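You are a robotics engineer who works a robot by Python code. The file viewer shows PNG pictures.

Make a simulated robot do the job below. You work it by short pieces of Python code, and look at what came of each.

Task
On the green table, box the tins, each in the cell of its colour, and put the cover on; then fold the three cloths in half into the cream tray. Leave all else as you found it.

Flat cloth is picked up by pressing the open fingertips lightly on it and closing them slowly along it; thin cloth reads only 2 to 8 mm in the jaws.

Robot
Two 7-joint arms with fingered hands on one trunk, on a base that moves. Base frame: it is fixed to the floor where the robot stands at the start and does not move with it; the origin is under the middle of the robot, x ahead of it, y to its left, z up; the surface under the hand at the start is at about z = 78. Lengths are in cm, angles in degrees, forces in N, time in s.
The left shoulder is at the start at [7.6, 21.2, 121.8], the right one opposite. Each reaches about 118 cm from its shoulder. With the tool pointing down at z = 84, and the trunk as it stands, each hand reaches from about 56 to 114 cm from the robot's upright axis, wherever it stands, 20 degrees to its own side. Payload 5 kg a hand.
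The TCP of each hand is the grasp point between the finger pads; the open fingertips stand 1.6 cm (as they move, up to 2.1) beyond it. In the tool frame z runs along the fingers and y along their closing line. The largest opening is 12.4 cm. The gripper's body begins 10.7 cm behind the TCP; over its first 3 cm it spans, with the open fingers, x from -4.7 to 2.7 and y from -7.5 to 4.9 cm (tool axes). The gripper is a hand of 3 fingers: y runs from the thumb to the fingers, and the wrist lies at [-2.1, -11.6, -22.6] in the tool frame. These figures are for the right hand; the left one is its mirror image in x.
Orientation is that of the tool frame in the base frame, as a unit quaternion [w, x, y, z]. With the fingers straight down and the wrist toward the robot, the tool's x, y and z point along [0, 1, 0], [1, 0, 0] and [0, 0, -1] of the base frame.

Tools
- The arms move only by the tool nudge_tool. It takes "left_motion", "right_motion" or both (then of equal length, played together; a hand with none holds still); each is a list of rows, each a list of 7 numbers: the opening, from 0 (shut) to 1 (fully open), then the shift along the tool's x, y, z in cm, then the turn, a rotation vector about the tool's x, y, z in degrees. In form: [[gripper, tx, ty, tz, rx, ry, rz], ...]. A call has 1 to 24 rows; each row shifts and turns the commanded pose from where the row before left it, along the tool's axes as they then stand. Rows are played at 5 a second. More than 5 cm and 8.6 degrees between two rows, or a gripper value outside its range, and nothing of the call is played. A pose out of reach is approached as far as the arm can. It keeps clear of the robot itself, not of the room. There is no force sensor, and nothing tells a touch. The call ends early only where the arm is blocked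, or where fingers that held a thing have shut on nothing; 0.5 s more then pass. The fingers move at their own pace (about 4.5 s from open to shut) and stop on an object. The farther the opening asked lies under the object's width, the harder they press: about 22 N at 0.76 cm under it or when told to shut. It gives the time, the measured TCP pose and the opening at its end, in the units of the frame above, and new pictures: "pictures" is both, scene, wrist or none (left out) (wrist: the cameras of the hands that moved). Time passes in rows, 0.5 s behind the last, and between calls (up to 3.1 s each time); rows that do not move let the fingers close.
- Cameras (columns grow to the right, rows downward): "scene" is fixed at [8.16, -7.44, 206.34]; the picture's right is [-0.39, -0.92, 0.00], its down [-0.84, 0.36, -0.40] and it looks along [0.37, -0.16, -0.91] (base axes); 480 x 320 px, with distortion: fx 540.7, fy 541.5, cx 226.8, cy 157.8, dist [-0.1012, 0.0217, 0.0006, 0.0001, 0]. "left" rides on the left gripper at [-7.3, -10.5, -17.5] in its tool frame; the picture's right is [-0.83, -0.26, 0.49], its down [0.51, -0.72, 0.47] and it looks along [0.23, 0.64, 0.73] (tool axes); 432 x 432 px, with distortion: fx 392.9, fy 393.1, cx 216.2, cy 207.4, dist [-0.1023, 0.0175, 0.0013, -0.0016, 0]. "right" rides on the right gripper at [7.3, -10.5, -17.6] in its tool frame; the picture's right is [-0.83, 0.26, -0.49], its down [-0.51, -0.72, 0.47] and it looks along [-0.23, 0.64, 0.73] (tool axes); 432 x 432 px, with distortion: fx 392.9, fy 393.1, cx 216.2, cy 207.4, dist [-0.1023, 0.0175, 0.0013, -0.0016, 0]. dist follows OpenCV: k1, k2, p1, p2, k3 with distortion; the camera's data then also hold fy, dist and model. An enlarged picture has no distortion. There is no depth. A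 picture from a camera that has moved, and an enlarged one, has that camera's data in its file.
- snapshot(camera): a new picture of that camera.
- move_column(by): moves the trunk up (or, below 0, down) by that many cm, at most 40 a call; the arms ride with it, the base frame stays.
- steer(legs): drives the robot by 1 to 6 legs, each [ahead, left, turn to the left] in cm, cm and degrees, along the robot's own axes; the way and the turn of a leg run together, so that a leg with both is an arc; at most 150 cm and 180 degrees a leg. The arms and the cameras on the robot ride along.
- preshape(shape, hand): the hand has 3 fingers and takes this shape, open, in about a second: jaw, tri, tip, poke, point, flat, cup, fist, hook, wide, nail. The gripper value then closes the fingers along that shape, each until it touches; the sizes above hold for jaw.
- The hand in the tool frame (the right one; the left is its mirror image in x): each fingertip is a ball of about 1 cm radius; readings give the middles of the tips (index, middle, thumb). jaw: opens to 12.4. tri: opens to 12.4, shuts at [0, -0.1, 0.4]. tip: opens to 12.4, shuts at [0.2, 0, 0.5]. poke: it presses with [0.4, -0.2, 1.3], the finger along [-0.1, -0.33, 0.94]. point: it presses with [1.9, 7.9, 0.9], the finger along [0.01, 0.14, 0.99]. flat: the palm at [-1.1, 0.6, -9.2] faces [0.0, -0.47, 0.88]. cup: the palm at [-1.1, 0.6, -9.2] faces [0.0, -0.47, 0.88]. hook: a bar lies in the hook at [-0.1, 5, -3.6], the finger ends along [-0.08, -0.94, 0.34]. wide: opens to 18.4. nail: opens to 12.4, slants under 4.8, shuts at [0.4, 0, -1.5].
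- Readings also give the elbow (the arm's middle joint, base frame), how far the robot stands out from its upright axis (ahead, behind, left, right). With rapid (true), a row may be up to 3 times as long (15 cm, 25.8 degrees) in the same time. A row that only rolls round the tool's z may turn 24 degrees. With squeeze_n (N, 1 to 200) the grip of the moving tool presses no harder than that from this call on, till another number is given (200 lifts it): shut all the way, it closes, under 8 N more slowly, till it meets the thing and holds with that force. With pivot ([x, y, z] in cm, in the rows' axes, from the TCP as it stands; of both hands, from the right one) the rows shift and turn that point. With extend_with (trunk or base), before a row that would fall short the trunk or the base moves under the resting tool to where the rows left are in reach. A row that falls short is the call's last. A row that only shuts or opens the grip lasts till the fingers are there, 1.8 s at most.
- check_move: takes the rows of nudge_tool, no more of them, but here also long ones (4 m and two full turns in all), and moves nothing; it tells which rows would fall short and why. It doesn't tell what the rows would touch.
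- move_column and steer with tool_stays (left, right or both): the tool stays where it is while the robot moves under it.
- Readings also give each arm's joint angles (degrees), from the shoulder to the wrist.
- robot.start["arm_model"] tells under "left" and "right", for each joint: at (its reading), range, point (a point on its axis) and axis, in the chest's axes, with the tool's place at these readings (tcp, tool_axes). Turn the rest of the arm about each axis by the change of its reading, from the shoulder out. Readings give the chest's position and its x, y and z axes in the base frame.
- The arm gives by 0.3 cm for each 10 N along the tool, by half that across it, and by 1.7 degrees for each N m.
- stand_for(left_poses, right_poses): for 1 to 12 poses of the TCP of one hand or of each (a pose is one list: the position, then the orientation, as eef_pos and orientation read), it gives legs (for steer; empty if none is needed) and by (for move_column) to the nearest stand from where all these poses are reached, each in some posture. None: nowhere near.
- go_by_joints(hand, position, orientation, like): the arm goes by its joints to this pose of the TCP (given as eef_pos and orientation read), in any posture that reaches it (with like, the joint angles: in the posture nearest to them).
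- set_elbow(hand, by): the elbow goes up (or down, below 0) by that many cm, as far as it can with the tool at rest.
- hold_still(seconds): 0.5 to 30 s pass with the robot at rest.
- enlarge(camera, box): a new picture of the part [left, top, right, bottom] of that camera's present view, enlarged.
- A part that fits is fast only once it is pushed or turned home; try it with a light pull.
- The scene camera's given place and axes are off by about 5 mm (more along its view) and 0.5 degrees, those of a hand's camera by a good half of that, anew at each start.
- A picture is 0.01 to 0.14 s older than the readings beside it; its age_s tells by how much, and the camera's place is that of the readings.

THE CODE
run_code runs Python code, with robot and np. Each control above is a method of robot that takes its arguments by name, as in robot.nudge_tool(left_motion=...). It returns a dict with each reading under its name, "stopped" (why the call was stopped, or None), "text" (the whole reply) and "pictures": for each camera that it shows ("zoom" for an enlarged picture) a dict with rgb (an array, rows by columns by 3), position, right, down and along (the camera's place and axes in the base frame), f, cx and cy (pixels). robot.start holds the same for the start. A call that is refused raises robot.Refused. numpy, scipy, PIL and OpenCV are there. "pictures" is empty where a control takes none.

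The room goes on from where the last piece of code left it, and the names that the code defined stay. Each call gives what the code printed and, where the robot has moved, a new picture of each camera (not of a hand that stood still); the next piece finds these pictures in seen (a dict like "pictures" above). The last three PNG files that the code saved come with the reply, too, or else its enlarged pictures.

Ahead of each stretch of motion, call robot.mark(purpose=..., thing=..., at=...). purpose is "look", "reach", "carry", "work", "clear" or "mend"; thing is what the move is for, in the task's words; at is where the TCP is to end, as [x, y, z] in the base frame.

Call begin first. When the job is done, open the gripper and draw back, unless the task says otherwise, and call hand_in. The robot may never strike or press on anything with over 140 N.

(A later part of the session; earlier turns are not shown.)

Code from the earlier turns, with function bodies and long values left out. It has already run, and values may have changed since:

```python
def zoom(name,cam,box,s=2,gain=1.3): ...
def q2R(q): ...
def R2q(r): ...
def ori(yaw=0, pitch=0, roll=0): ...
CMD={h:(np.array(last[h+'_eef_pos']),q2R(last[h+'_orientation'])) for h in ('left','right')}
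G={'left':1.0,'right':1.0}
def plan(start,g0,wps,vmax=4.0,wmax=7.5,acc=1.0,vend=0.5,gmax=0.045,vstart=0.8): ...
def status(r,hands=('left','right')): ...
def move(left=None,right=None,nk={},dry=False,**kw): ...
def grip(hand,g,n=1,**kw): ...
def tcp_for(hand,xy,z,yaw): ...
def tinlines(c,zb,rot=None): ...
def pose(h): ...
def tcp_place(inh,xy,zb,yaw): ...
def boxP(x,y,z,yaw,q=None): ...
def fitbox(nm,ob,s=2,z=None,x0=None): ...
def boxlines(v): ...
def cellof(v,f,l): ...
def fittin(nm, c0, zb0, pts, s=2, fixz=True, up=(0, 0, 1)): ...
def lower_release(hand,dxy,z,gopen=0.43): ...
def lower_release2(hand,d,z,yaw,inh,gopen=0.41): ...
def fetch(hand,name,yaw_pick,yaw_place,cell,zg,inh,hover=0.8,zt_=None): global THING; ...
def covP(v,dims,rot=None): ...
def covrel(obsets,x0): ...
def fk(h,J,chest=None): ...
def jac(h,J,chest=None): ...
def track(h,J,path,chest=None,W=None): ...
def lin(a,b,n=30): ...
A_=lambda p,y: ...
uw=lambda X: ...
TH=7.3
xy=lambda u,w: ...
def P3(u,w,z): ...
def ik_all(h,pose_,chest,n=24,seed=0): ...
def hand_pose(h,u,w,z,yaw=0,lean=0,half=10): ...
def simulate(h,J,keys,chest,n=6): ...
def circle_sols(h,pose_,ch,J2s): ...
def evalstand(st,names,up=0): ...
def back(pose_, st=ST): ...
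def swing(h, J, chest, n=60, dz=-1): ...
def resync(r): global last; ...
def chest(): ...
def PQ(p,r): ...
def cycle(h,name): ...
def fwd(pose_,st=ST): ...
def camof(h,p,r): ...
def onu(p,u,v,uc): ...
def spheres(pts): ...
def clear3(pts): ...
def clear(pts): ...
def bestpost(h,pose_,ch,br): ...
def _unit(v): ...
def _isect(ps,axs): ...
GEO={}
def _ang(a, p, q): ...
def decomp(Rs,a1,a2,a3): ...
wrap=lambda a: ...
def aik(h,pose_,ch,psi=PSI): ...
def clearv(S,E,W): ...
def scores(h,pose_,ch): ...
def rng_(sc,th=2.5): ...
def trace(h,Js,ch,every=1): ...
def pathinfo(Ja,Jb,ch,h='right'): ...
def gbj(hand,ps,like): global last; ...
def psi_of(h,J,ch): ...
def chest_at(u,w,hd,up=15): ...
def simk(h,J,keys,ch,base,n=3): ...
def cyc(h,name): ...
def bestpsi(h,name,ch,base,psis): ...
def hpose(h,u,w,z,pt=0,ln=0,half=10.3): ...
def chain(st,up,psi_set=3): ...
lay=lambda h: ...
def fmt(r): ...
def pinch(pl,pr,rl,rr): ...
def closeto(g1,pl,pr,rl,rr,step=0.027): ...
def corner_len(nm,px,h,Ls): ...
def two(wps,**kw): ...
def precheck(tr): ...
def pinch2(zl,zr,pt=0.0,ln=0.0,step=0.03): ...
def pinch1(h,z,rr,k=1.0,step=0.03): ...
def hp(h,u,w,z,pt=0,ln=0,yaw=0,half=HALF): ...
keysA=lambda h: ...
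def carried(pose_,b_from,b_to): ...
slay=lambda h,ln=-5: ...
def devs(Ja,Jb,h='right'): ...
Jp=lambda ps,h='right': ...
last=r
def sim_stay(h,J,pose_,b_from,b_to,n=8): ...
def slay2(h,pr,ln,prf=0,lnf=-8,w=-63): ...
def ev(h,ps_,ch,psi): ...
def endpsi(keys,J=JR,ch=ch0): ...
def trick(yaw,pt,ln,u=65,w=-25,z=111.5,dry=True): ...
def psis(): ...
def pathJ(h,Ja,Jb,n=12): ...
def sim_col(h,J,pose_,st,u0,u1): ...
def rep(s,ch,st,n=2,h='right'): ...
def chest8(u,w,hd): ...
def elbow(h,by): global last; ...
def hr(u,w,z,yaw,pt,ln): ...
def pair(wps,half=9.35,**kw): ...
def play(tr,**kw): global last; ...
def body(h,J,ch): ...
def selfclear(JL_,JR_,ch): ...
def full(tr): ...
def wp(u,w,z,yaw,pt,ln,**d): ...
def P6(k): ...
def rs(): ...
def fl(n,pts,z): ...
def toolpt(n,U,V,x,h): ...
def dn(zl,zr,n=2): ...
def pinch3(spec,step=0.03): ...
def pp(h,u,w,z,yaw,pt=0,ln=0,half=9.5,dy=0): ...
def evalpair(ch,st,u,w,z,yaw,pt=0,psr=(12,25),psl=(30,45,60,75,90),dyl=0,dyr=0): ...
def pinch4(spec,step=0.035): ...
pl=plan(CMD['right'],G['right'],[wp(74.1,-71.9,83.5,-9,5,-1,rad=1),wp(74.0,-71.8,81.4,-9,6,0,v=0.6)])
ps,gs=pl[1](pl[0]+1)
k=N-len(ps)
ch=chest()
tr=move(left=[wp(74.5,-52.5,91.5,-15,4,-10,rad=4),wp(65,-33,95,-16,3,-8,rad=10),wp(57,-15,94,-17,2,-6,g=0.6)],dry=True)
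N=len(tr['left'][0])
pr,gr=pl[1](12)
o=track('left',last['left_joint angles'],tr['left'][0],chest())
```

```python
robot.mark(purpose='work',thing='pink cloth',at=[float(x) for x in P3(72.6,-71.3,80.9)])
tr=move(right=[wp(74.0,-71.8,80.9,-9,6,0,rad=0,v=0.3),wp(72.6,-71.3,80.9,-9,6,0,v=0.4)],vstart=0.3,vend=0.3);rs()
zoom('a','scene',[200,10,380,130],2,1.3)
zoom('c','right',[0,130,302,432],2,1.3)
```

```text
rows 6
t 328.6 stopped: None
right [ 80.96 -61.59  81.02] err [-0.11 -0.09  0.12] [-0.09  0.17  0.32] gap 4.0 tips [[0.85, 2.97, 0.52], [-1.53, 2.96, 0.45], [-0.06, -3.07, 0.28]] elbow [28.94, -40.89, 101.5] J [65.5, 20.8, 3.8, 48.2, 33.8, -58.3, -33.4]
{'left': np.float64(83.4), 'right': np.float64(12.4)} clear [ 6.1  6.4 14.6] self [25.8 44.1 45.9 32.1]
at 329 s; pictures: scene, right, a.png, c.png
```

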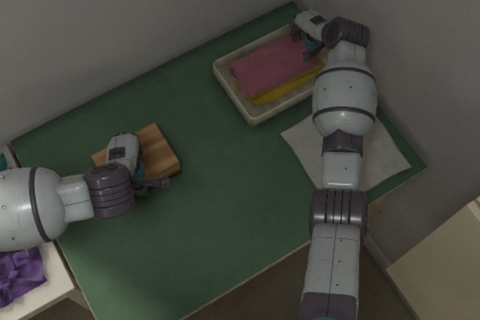

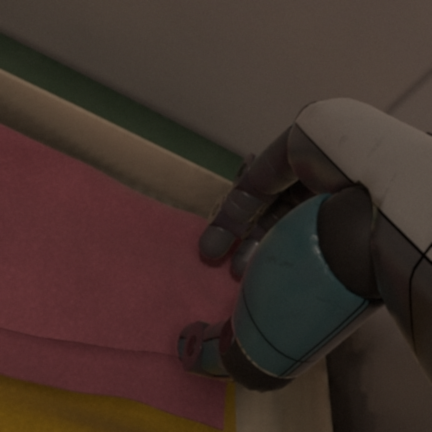

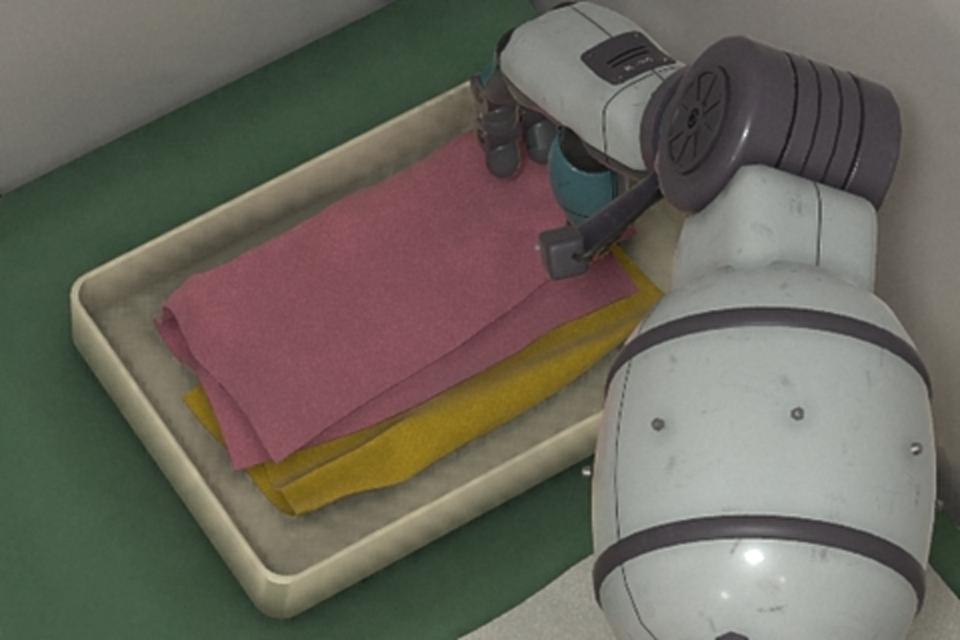

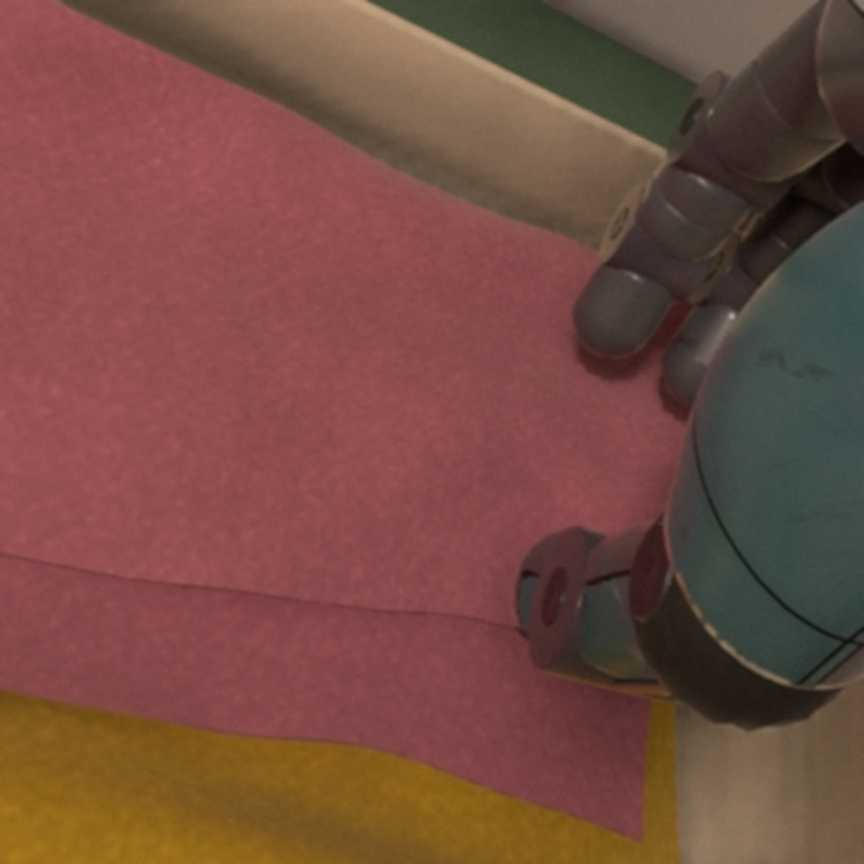

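```python
robot.mark(purpose='mend',thing='pink cloth',at=[float(x) for x in P3(74.0,-71.8,80.35)])
tr=move(right=[wp(74.0,-71.8,81.0,-9,6,0,rad=0.3,v=0.8),wp(74.0,-71.8,80.35,-9,6,0,v=0.3)],vstart=0.5,vend=0.3);rs()
zoom('c','right',[0,130,302,432],2,1.3)
```

```text
rows 4
t 329.8 stopped: None
right [ 82.49 -61.85  80.52] err [-0.03 -0.03  0.17] [-0.01  0.25  0.32] gap 4.0 tips [[0.85, 2.97, 0.52], [-1.53, 2.96, 0.45], [-0.06, -3.07, 0.28]] elbow [30.71, -40.89, 103.42] J [68.7, 20.3, 3.3, 42.2, 34.0, -55.7, -35.4]
{'left': np.float64(83.4), 'right': np.float64(11.5)} clear [ 5.7  7.7 16.4] self [24.4 44.8 47.  30.8]
at 330 s; pictures: scene, right, c.png
```

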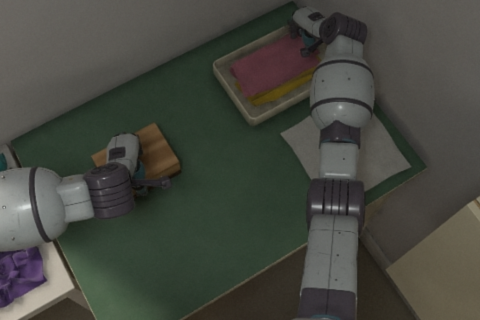

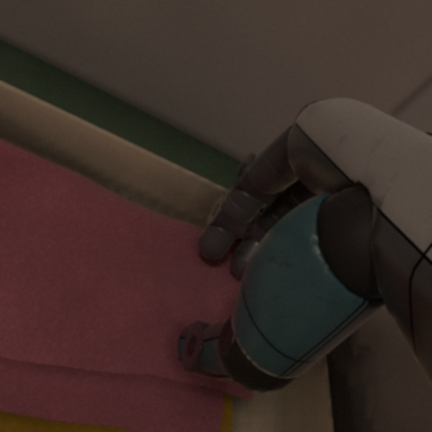

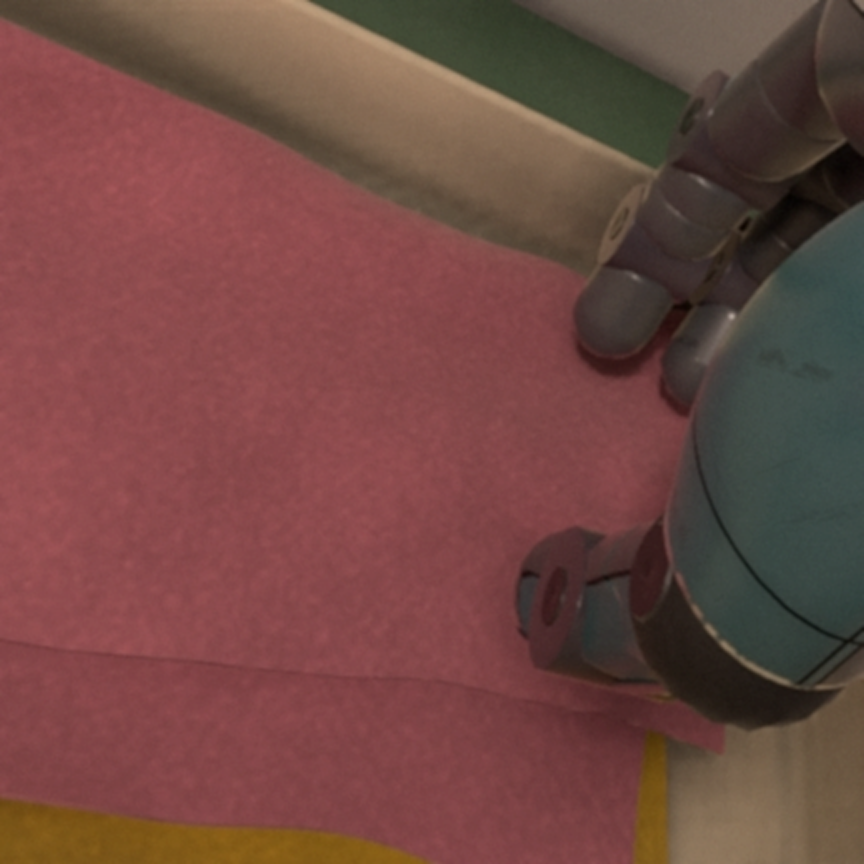

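```python
robot.mark(purpose='work',thing='pink cloth',at=[float(x) for x in P3(72.8,-71.4,79.95)])
tr=move(right=[wp(74.0,-71.8,79.95,-9,6,0,rad=0,v=0.3),wp(72.8,-71.4,79.95,-9,6,0,v=0.4)],vstart=0.3,vend=0.3);rs()
zoom('a','scene',[200,10,380,130],2,1.3)
zoom('c','right',[0,130,302,432],2,1.3)
```

```text
rows 5
t 331.2 stopped: None
right [ 81.23 -61.6   80.1 ] err [-0.05 -0.03  0.15] [-0.09  0.17  0.32] gap 4.12 tips [[0.85, 2.97, 0.52], [-1.53, 2.96, 0.45], [-0.06, -3.07, 0.28]] elbow [29.2, -40.81, 101.8] J [66.0, 20.6, 3.7, 46.2, 34.1, -56.9, -34.3]
{'left': np.float64(83.4), 'right': np.float64(12.2)} clear [ 6.1  6.7 14.9] self [25.5 44.2 46.4 31.8]
at 331 s; pictures: scene, right, a.png, c.png
```

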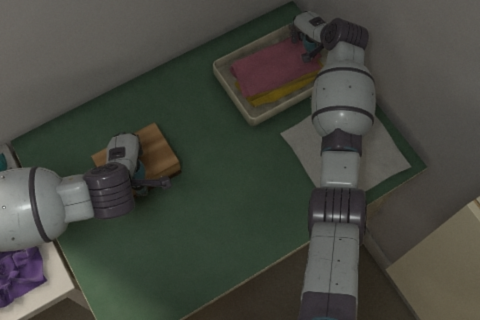

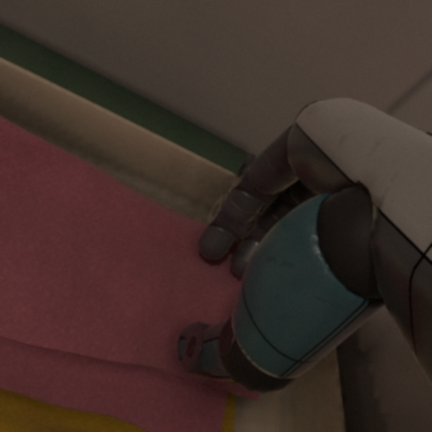

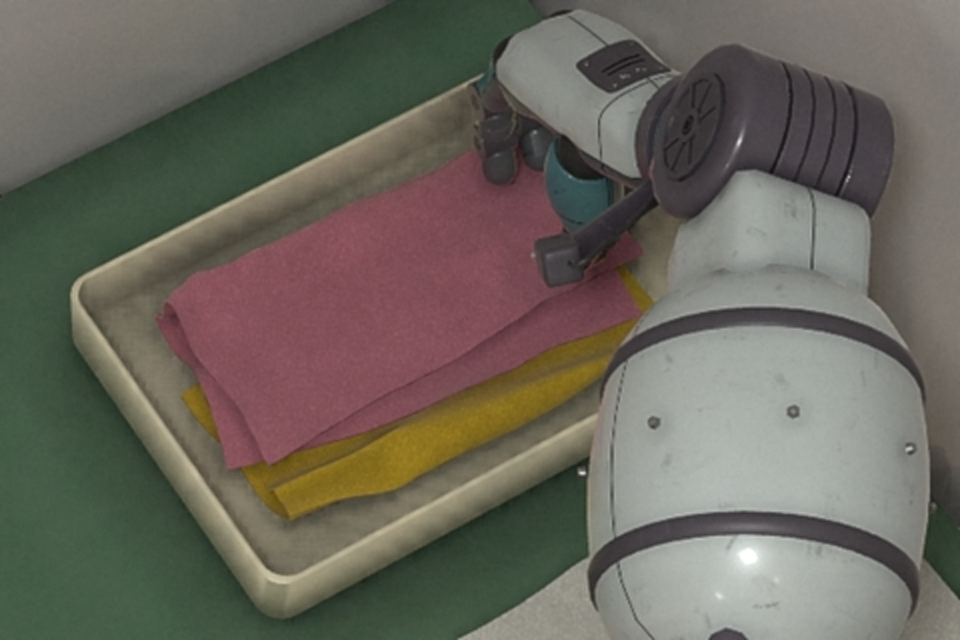

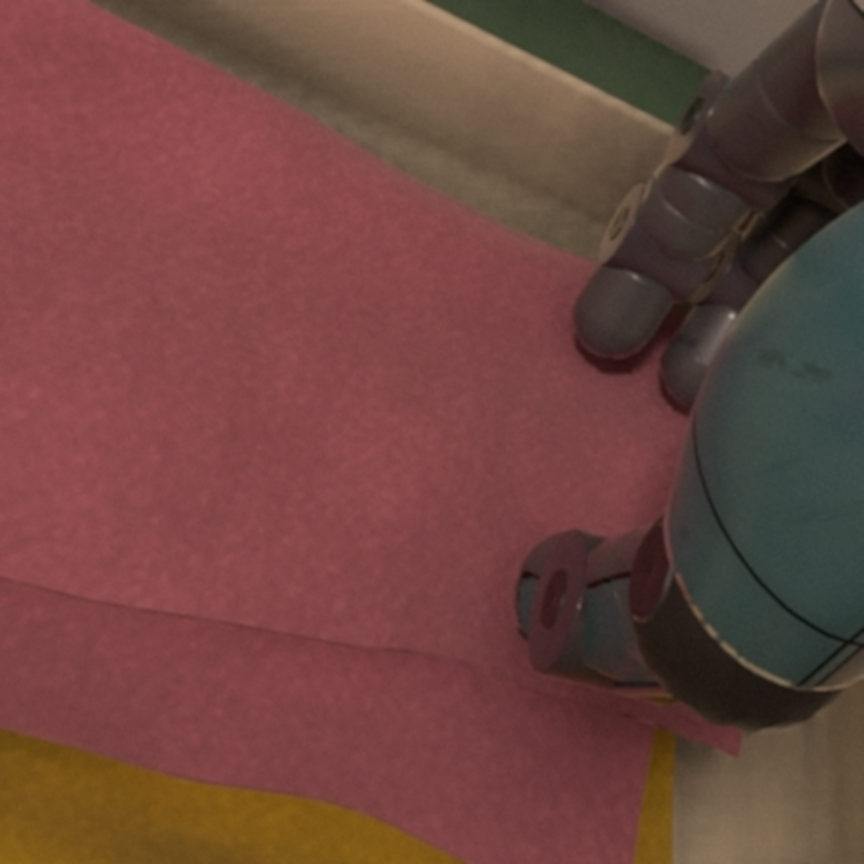

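```python
print(fl('d',[(158,247),(230,345),(757,397),(540,510),(528,95),(310,160)],78.2))
ch=chest()
def tipz(h,r_,g):
    y=1.0+6.2*g
    T=np.array([[0.88,y-0.1,0.52],[-1.55,y,0.5],[0,-y-0.05,0.28]])
    if h=='left': T[:,0]*=-1
    return r_.apply(T)[:,2]
for yaw,pt,ln in ((-20,1.2,0),(-20,1.5,-6),(-20,2,-12),(-30,1.5,-6),(-10,2,-12)):
    r_=ori(TH+yaw,pt,ln);out=[]
    for u,w,z in ((66,-62,86),(54,-56,84),(41.1,-56,79),(41.1,-28,79)):
      for ps_ in (10,16):
        e=ev('right',(P3(u,w,z),r_),ch,ps_);out.append(None if e is None else (round(float(e[1][1]),1),int(e[0].min())))
    print((yaw,pt,ln),tipz('right',r_,0.6).round(2),out)
```

```text
[(55.2, -52.7), (47.8, -52.9), (29.9, -77.2), (30.5, -62.4), (52.6, -77.5), (55.5, -63.7)]
(-20, 1.2, 0) [-0.42 -0.4  -0.38] [(8.3, 38), (5.6, 39), (9.4, 32), (7.0, 33), (4.2, 31), (3.0, 31), (22.8, 12), (20.2, 12)]
(-20, 1.5, -6) [-0.49 -0.21 -0.4 ] [(9.2, 37), (6.4, 39), (10.6, 32), (8.2, 33), (5.9, 29), (4.6, 29), (23.7, 12), (19.5, 12)]
(-20, 2, -12) [-0.53 -0.   -0.44] [(10.1, 36), (7.3, 40), (11.9, 33), (9.5, 34), (7.6, 28), (6.3, 28), (23.1, 12), (18.9, 12)]
(-30, 1.5, -6) [-0.49 -0.21 -0.4 ] [(10.0, 36), (7.2, 38), (11.7, 31), (9.3, 32), (7.4, 28), (6.1, 28), (23.1, 12), (18.9, 12)]
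(-10, 2, -12) [-0.53 -0.   -0.44] [(9.3, 37), (6.5, 41), (10.8, 34), (8.4, 35), (6.0, 29), (4.7, 29), (23.7, 11), (19.5, 11)]
at 331 s; pictures: none, as the robot has not moved
```

```python
tr=move(right=[wp(72.6,-70.8,85.5,-11,3,-1,rad=3),wp(64,-59,87,-20,2,-6,g=0.45,rad=8),wp(50,-56,85.8,-20,2,-6,g=0.6,rad=5),wp(41.3,-56,82,-20,2,-6,rad=2),wp(41.2,-56,79.7,-20,2,-6,v=1)],dry=True);full(tr)
o=track('right',last['right_joint angles'],tr['right'][0],chest());c=np.array([clear3(x[1]) for x in o]).min(0)
if max(x[2] for x in o)<0.05 and c[1]>3.5:
    robot.mark(purpose='reach',thing='grey cloth',at=[float(x) for x in P3(41.2,-56,79.7)])
    play(tr);rs()
    zoom('a','scene',[200,10,380,130],2,1.3)
    zoom('d','scene',[260,80,440,220],2,1.3)
    zoom('c','right',[0,130,302,432],2,1.3)
```

```text
rows 16
right err 0.02 clear [6.4 2.5 9.2] lim [ 83.  42. 133.  28. 131.  33. 140.] end psi 26 elbow [ -8. -34.] 86.0
self (Lcam-Rarm,Rcam-Larm,cams,arms) min [24.6 27.1 24.3 29.9] end [31.2 32.9 28.3 37.4]
every row is in reach
right fingertips at the last pose, as now bent (base frame): [[51.0, -50.3, 79.5], [50.5, -52.7, 79.8], [44.9, -49.8, 79.6]]
at 331 s; pictures: scene
```

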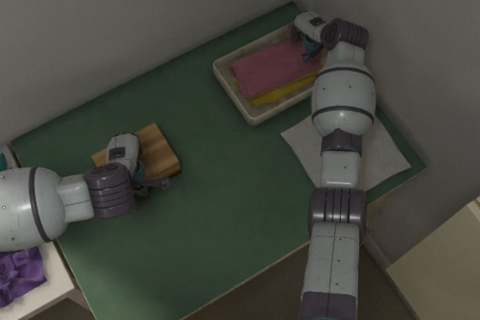

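```python
tr=move(right=[wp(72.6,-70.8,85.5,-11,3,-2,rad=3),wp(64,-58.5,87,-22,2,-12,g=0.45,rad=8),wp(50,-55.5,85.8,-22,2.4,-12,g=0.6,rad=5),wp(41.3,-56,82,-22,2.4,-12,rad=2),wp(41.2,-56,79.8,-22,2.4,-12,v=1)],dry=True);full(tr)
o=track('right',last['right_joint angles'],tr['right'][0],chest());c=np.array([clear3(x[1]) for x in o])
print(c[:,1].round(1),[round(float(psi_of('right',x[0],chest()))) for x in o])
print(tipz('right',ori(TH-22,2.4,-12),0.6))
if max(x[2] for x in o)<0.05 and c[:,1].min()>3.5:
    robot.mark(purpose='reach',thing='grey cloth',at=[float(x) for x in P3(41.2,-56,79.8)])
    play(tr);rs()
    zoom('a','scene',[200,10,380,130],2,1.3)
    zoom('d','scene',[260,80,440,220],2,1.3)
    zoom('c','right',[0,130,302,432],2,1.3)
```

```text
rows 16
right err 0.02 clear [6.5 4.2 9. ] lim [ 83.  42. 137.  27. 131.  33. 140.] end psi 27 elbow [ -8. -34.] 86.0
self (Lcam-Rarm,Rcam-Larm,cams,arms) min [22.5 24.7 22.6 27.6] end [28.6 31.1 27.1 34.7]
every row is in reach
right fingertips at the last pose, as now bent (base frame): [[51.0, -50.4, 79.6], [50.4, -52.8, 80.1], [44.9, -49.7, 79.7]]
[6.6 6.6 6.  5.5 5.7 6.3 6.9 7.4 7.4 6.9 5.7 4.9 4.7 4.3 4.2 4.2] [13, 13, 15, 16, 17, 18, 19, 20, 21, 22, 24, 25, 26, 27, 27, 27]
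[-0.5   0.03 -0.47]
t 334.8 stopped: None
right [ 47.87 -50.41  80.15] err [-0.11 -0.1   0.35] [0.06 0.22 0.3 ] gap 7.19 tips [[0.94, 4.63, 0.5], [-1.6, 4.74, 0.56], [-0.03, -4.75, 0.28]] elbow [-3.49, -34.41, 86.09] J [17.3, 21.4, 10.9, 116.7, 13.0, -76.2, -3.1]
{'left': np.float64(83.4), 'right': np.float64(25.6)} clear [28.5  4.4 13.1] self [28.6 31.2 27.  34.7]
at 335 s; pictures: scene, right, a.png, d.png, c.png
```

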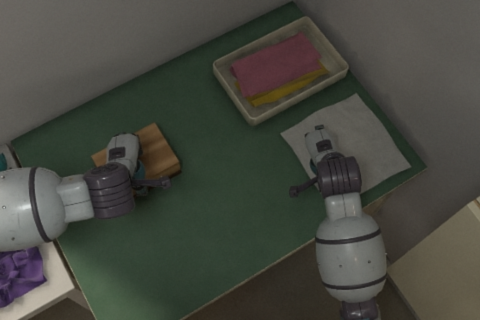

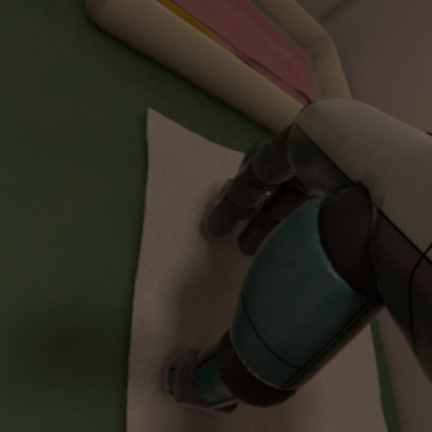

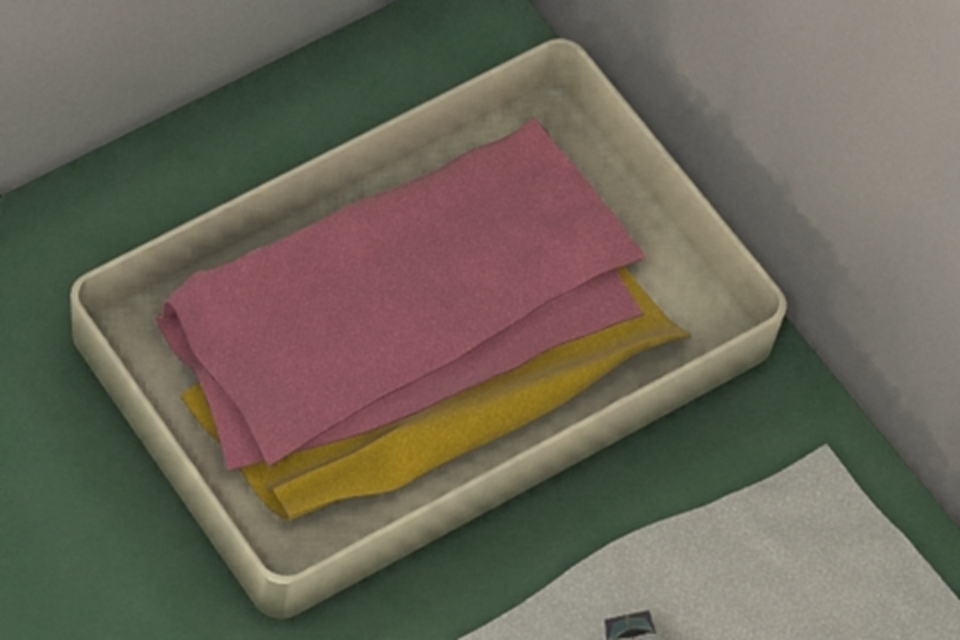

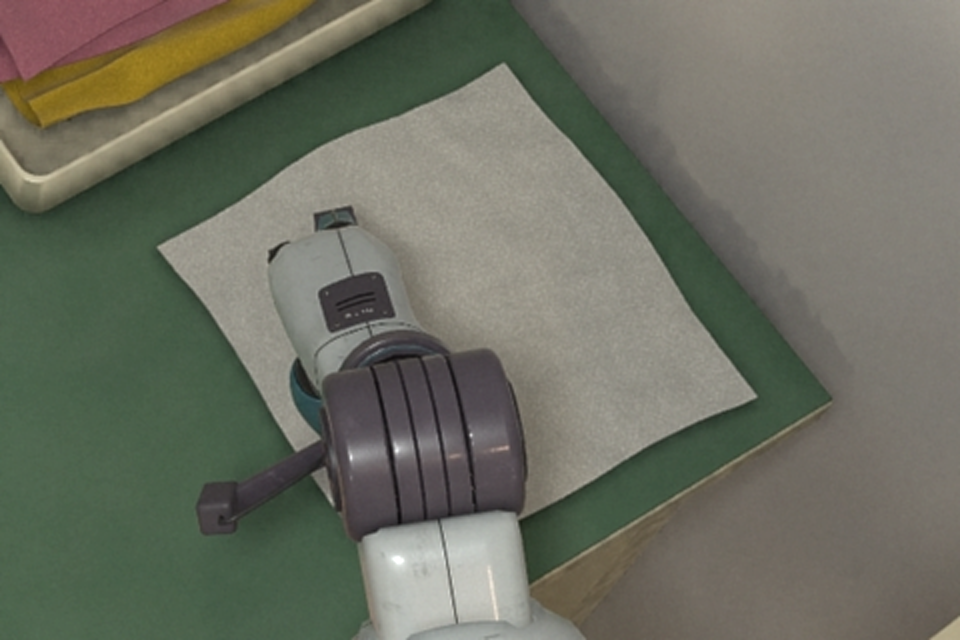

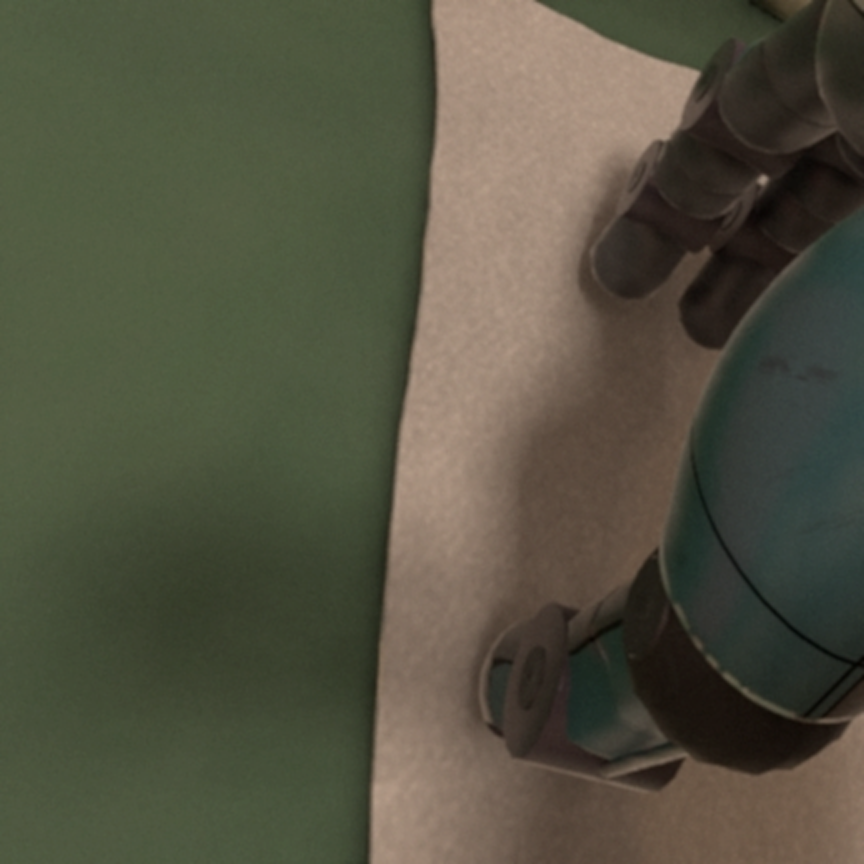

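```python
dn(None,78.8,3);rs()
zoom('c','right',[0,130,302,432],2,1.3)
tr=move(right=[wp(41.2,-28.5,78.8,-22,2.4,-12,v=2.2)],dry=True,acc=0.4,vstart=0.4,vend=0.4);full(tr)
```

```text
t 335.7 stopped: None
right [ 47.91 -50.4   79.38] err [-0.07 -0.09  0.58] [-0.01  0.31  0.3 ] gap 7.22 tips [[0.94, 4.63, 0.5], [-1.6, 4.74, 0.56], [-0.08, -4.78, 0.35]] elbow [-3.62, -34.21, 86.09] J [17.1, 21.2, 10.7, 115.9, 12.7, -75.3, -3.2]
{'left': np.float64(83.4), 'right': np.float64(25.6)} clear [28.5  4.5 12.6] self [28.8 31.3 27.4 34.9]
rows 17
right err 0.01 clear [29.1  5.  11.6] lim [ 74.  27. 135.  13. 146.  33. 165.] end psi 1 elbow [-10. -16.] 83.0
self (Lcam-Rarm,Rcam-Larm,cams,arms) min [10.7 16.7 15.9 15. ] end [10.7 16.7 16.  15. ]
every row is in reach
right fingertips at the last pose, as now bent (base frame): [[49.0, -23.6, 78.6], [48.4, -25.9, 79.2], [39.6, -22.1, 78.7]]
at 336 s; pictures: scene, right, c.png
```

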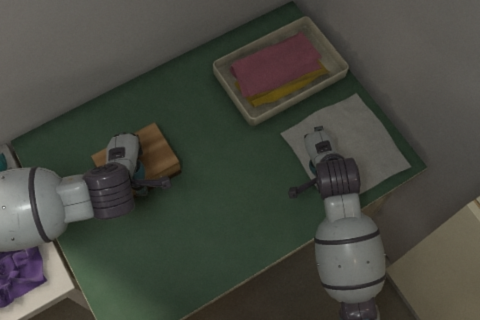

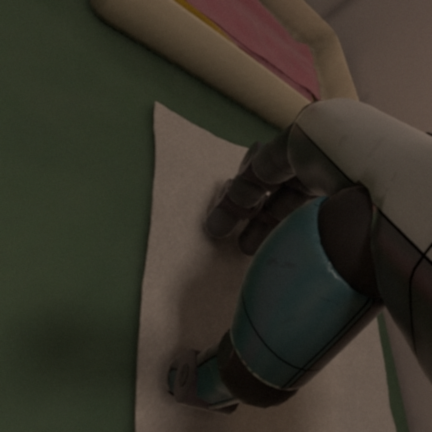

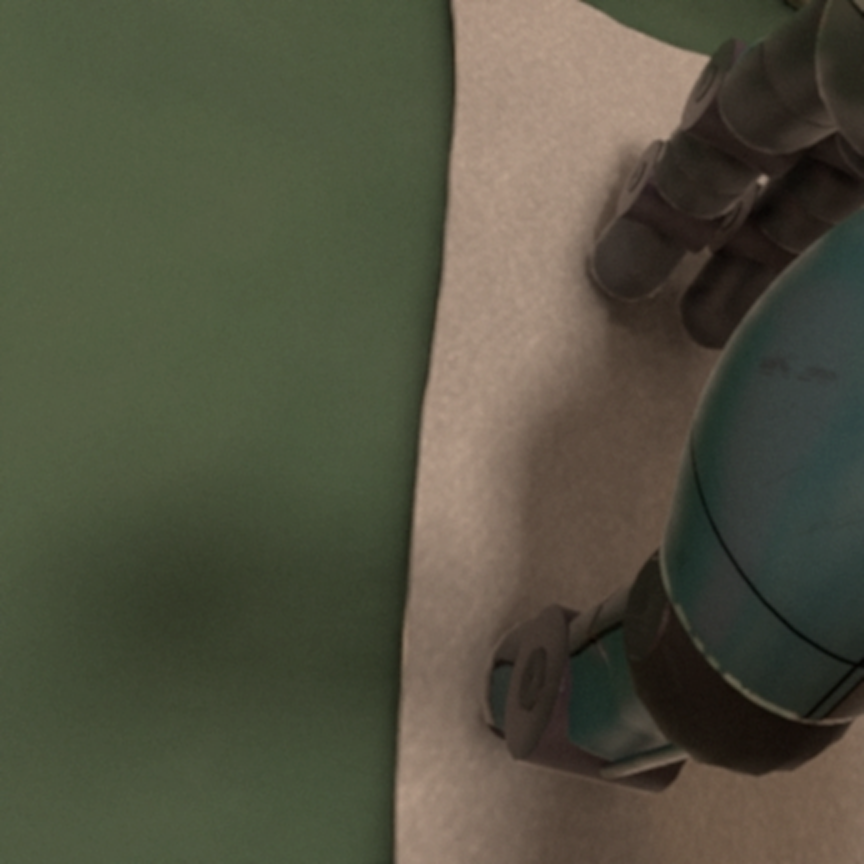

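```python
robot.mark(purpose='work',thing='grey cloth',at=[float(x) for x in P3(41.2,-28.5,78.75)])
move(right=[wp(41.2,-47,78.75,-22,2.4,-12,v=1.8)],acc=0.4,vstart=0.4,vend=0.5);rs()
zoom('d','scene',[230,80,410,220],2,1.3)
zoom('c','right',[0,130,302,432],2,1.3)
```

```text
rows 8
t 337.8 stopped: None
right [ 46.71 -41.71  79.46] err [-0.13 -0.33  0.71] [-0.22  0.61  0.59] gap 7.28 tips [[0.94, 4.63, 0.5], [-1.6, 4.74, 0.56], [0.08, -4.89, 0.3]] elbow [-5.0, -29.6, 84.6] J [14.2, 16.3, 5.0, 123.3, 4.5, -78.7, 0.5]
{'left': np.float64(83.4), 'right': np.float64(20.6)} clear [37.2 11.2 12.4] self [21.3 24.9 21.1 27.4]
at 338 s; pictures: scene, right, d.png, c.png
```

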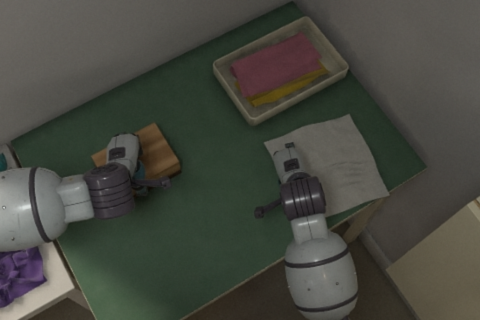

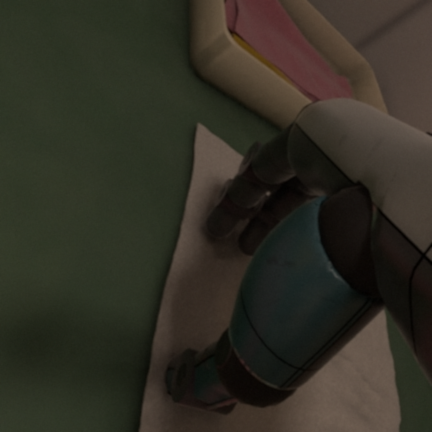

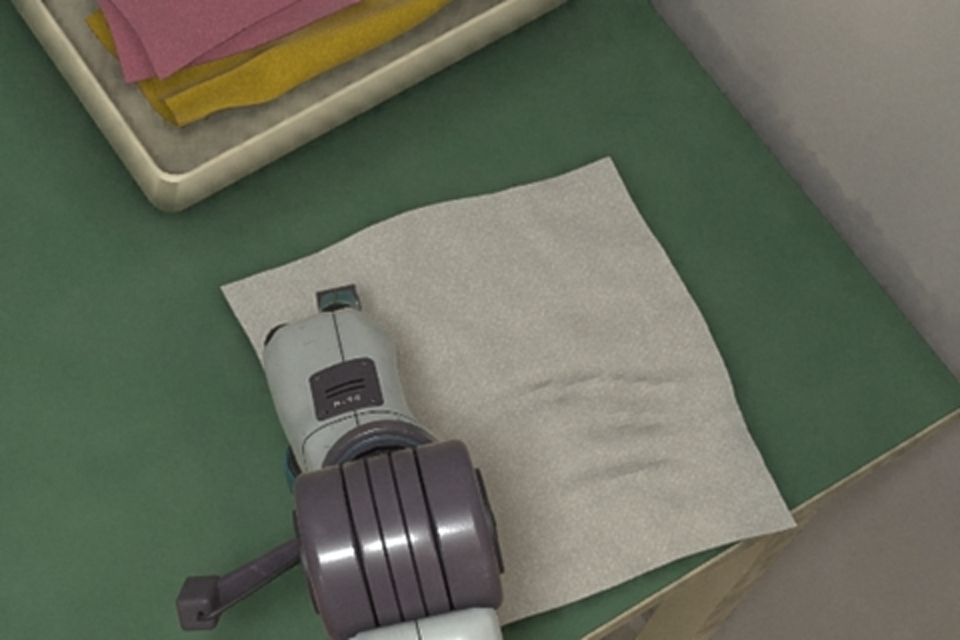

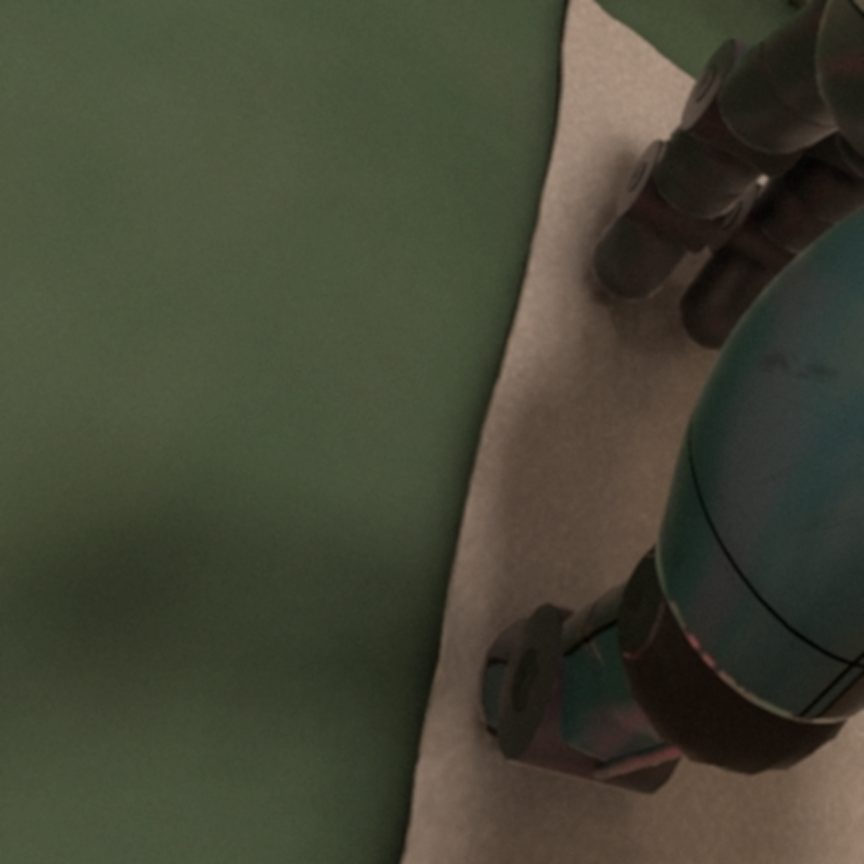

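```python
c=fl('d',[(221,288),(609,157),(795,525),(505,621),(290,405)],78.2);print(c)
print('far edge angle',np.degrees(np.arctan2(c[1][0]-c[0][0],-(c[1][1]-c[0][1]))),'right edge',np.degrees(np.arctan2(c[1][1]-c[2][1],c[1][0]-c[2][0])))
print('table edge',fl('d',[(585,638),(958,410)],78))
robot.mark(purpose='mend',thing='grey cloth',at=[float(x) for x in P3(41.2,-47,78.8)])
move(right=[wp(41.2,-47.1,78.8,-22,-0.3,-12)],wmax=1.4,vstart=4,vend=4);rs()
zoom('c','right',[0,130,302,432],2,1.3)
```

```text
[(55.1, -47.5), (50.8, -72.0), (26.6, -67.5), (30.1, -50.3), (46.8, -47.0)]
far edge angle -9.954606943555705 right edge -10.533861809684492
table edge [(27.1, -53.6), (27.5, -79.8)]
rows 2
t 338.9 stopped: None
right [ 46.78 -41.67  79.38] err [-0.07 -0.19  0.58] [-0.07 -0.09  0.31] gap 7.54 tips [[0.85, 4.6, 0.49], [-1.6, 4.74, 0.56], [0.47, -5.07, 0.45]] elbow [-4.01, -29.91, 84.6] J [15.5, 16.4, 4.8, 122.5, 5.1, -81.5, 0.5]
{'left': np.float64(83.4), 'right': np.float64(20.4)} clear [36.9 11.1 12.2] self [21.2 24.7 20.9 27.3]
at 339 s; pictures: scene, c.png
```

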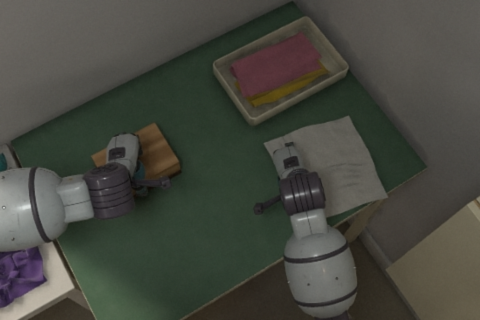

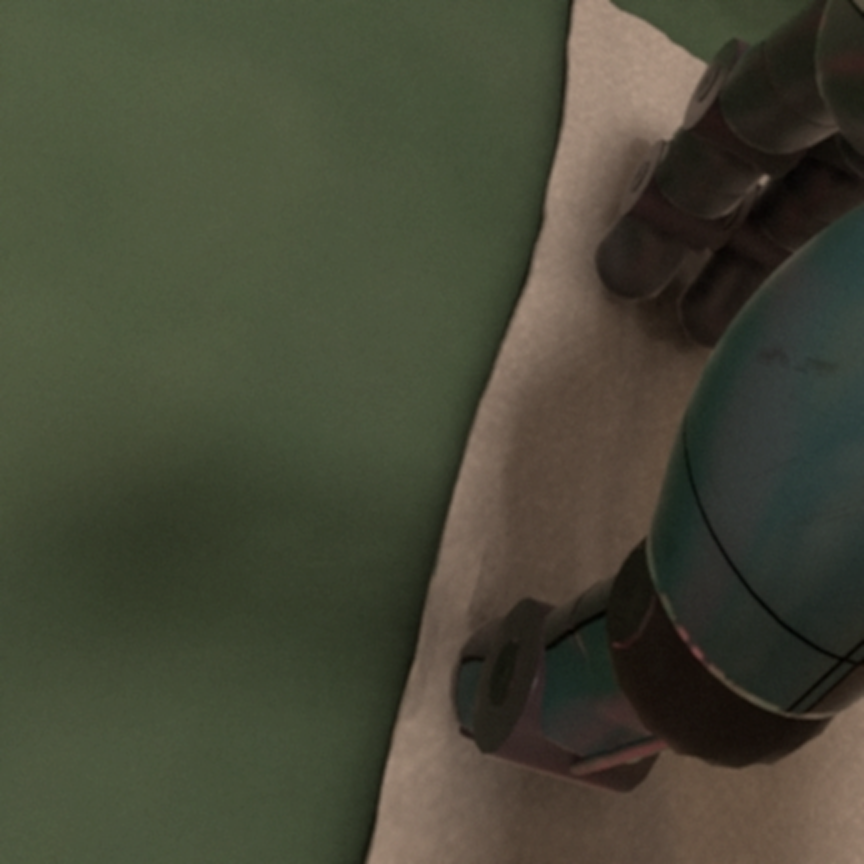

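```python
robot.mark(purpose='work',thing='grey cloth',at=[float(x) for x in P3(41.4,-37.5,78.8)])
tr=move(right=[wp(41.4,-37.5,78.8,-14,-0.5,-10,v=1.7)],acc=0.4,vstart=0.4,vend=0.5,dry=True);full(tr);play(tr);rs()
zoom('d','scene',[210,100,390,240],2,1.3)
zoom('c','right',[0,130,302,432],2,1.3)
```

```text
rows 9
right err 0.02 clear [37.5 11.7 11.8] lim [ 78.  37. 143.  17. 160.  33. 171.] end psi 17 elbow [ -9. -26.] 84.0
self (Lcam-Rarm,Rcam-Larm,cams,arms) min [15.9 21.  17.3 21.8] end [15.9 21.  17.3 21.8]
every row is in reach
right fingertips at the last pose, as now bent (base frame): [[50.3, -31.9, 78.5], [50.1, -34.3, 78.9], [40.7, -31.1, 78.7]]
t 341.2 stopped: None
right [ 45.74 -32.21  79.42] err [-0.09 -0.27  0.62] [-0.2  -0.35 -0.06] gap 7.68 tips [[0.92, 4.8, 0.5], [-1.6, 4.74, 0.56], [0.02, -4.9, 0.4]] elbow [-5.91, -27.01, 84.11] J [12.4, 14.0, -1.9, 128.1, 4.0, -82.0, -0.3]
{'left': np.float64(83.4), 'right': np.float64(17.2)} clear [44.3 16.6 12.6] self [15.9 21.  17.1 21.9]
at 341 s; pictures: scene, right, d.png, c.png
```

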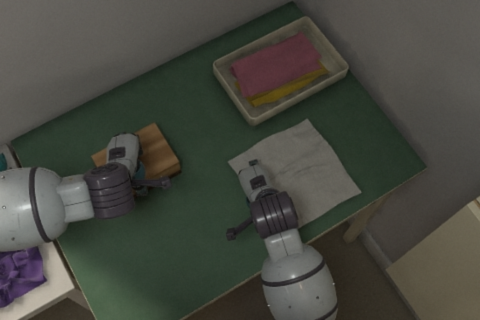

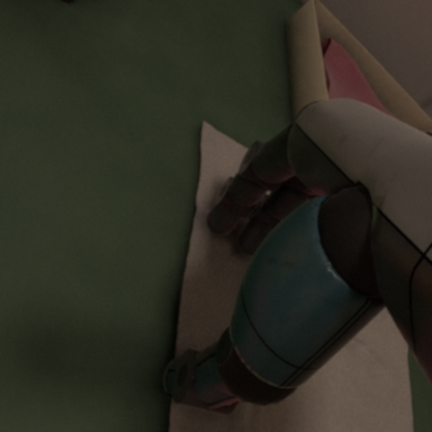

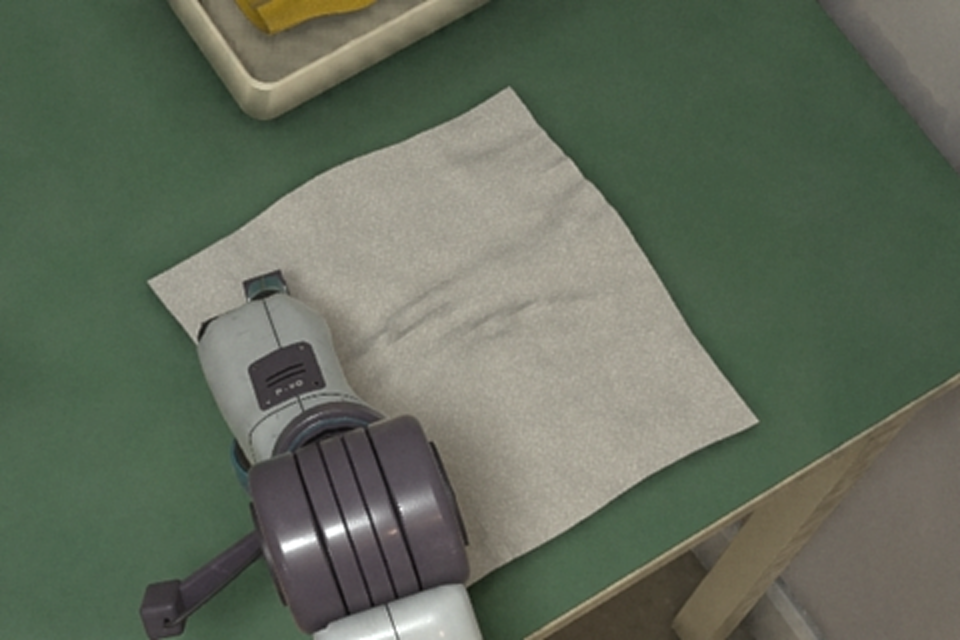

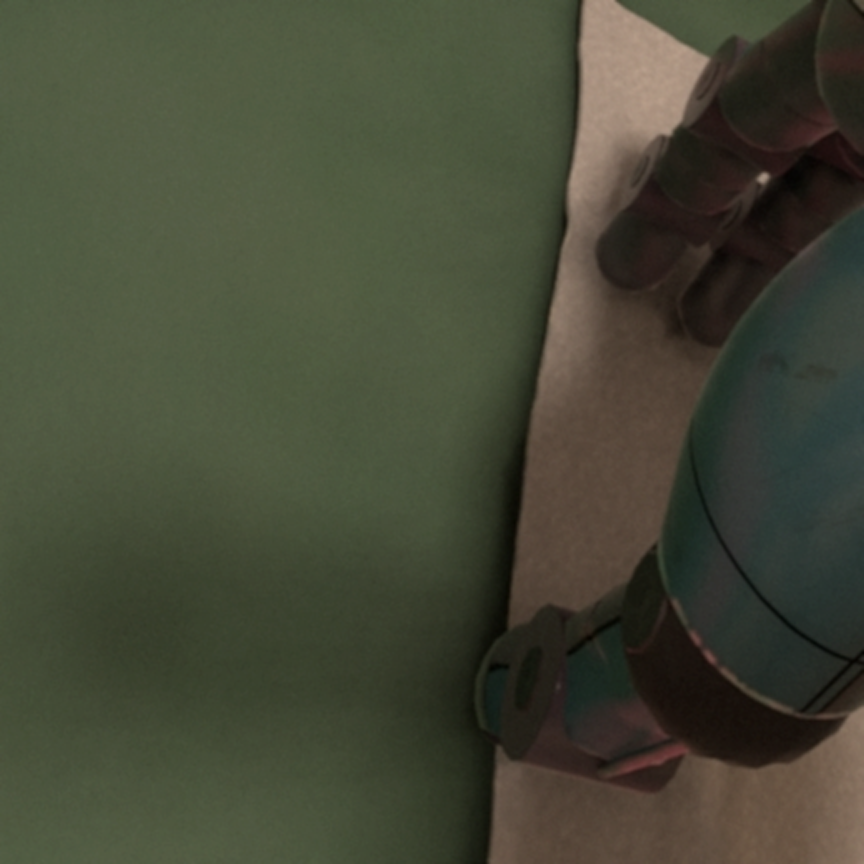

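```python
c=fl('d',[(148,282),(510,87),(759,422),(470,583),(320,176),(618,218)],78.2);print(c)
print('far edge angle',np.degrees(np.arctan2(c[1][0]-c[0][0],-(c[1][1]-c[0][1]))),'right edge',np.degrees(np.arctan2(c[1][1]-c[2][1],c[1][0]-c[2][0])))
print('left edge by hand cam',fl('c',[(583,0),(567,220),(525,450),(492,800)],77.9))
p,r_=np.array(last['right_eef_pos']),q2R(last['right_orientation'])
print([ (uw(p+r_.apply(t)).round(1),(p+r_.apply(t))[2].round(2)) for t in last['right_fingertips']])
ch=chest()
for w in (-47,-49,-51,-53):
  for yaw,ln in ((0,0),(-3,-4)):
    out=[]
    for (u,z,pt) in ((41.1,79,0),(41.1,86,1.2),(49,95,0)):
      for ps_ in (16,24):
        e=ev('right',(P3(u,w,z),ori(TH+yaw,pt,ln)),ch,ps_)
        out.append(None if e is None else round(float(e[1][1]),1))
    print(w,yaw,ln,out)
```

```text
[(55.2, -36.5), (55.3, -61.4), (30.8, -61.7), (31.1, -42.7), (56.0, -48.6), (45.0, -62.0)]
far edge angle 0.23010229509720073 right edge 0.701545912345238
left edge by hand cam [(53.3, -36.3), (46.6, -36.7), (41.0, -36.4), (34.8, -36.6)]
[(array([ 46.1, -38.1]), np.float64(78.75)), (array([ 45.5, -40.5]), np.float64(79.14)), (array([ 36.5, -36.6]), np.float64(79.03))]
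-47 0 0 [6.2, 4.5, 5.5, 3.8, 7.1, 3.9]
-47 -3 -4 [7.7, 5.9, 7.0, 5.3, 8.3, 4.7]
-49 0 0 [4.8, 3.2, 4.2, 2.5, 6.1, 2.9]
-49 -3 -4 [6.3, 4.6, 5.7, 3.9, 7.2, 4.0]
-51 0 0 [3.6, 1.9, 3.0, 1.3, 5.1, 1.9]
-51 -3 -4 [5.0, 3.3, 4.4, 2.6, 6.2, 3.0]
-53 0 0 [2.4, 0.7, 1.9, 0.1, 4.0, 0.9]
-53 -3 -4 [3.7, 2.0, 3.1, 1.4, 5.1, 2.0]
at 341 s; pictures: none, as the robot has not moved
```

```python
print(last['t'],uw(CMD['right'][0]).round(1),CMD['right'][0][2],G)
print(tipz('right',ori(TH-6,-0.2,-1),0.6).round(2))
tr=move(right=[wp(41.3,-37.8,80.3,-13,-0.4,-8,rad=0.8),wp(41.1,-40.6,80.2,-6,-0.2,-1,rad=0.8),wp(41.1,-40.7,78.75,-6,-0.2,-1,v=0.6)],dry=True);full(tr)
robot.mark(purpose='mend',thing='grey cloth',at=[float(x) for x in P3(41.1,-40.7,78.75)])
play(tr);rs()
zoom('c','right',[0,130,302,432],2,1.3)
tr=move(right=[wp(41.1,-29,78.75,-6,-0.2,-1,v=1.7)],acc=0.4,vstart=0.4,vend=0.5,dry=True);full(tr)
```

```text
341.2 [ 41.4 -37.5] 78.8 {'left': np.float64(0.6), 'right': np.float64(0.6)}
[-0.55 -0.49 -0.26]
rows 7
right err 0.01 clear [36.3  9.9 12.9] lim [ 79.  37. 141.  16. 139.  32. 164.] end psi 24 elbow [-10. -30.] 85.0
self (Lcam-Rarm,Rcam-Larm,cams,arms) min [16.2 20.9 16.8 22.3] end [22.7 26.  20.9 27.1]
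every row is in reach
right fingertips at the last pose, as now bent (base frame): [[50.6, -34.3, 78.6], [50.5, -36.8, 78.6], [40.9, -35.4, 78.7]]
t 343.1 stopped: None
right [ 45.82 -35.33  79.25] err [-0.12 -0.18  0.5 ] [-0.05  0.22 -0.01] gap 7.63 tips [[0.93, 4.49, 0.52], [-1.6, 4.74, 0.56], [0.02, -4.9, 0.4]] elbow [-6.1, -31.0, 85.21] J [13.1, 18.3, 6.0, 123.9, 25.3, -80.1, -8.0]
{'left': np.float64(83.4), 'right': np.float64(23.3)} clear [36.1  9.8 13.4] self [22.6 25.8 20.7 27.1]
rows 10
right err 0.01 clear [36.8 10.5 12.7] lim [ 76.  34. 142.  14. 139.  34. 164.] end psi 13 elbow [-11. -23.] 84.0
self (Lcam-Rarm,Rcam-Larm,cams,arms) min [14.5 19.4 16.2 18.1] end [14.5 19.4 16.2 18.1]
every row is in reach
right fingertips at the last pose, as now bent (base frame): [[48.8, -22.7, 78.6], [49.0, -25.2, 78.6], [39.4, -23.8, 78.8]]
at 343 s; pictures: scene, right, c.png
```

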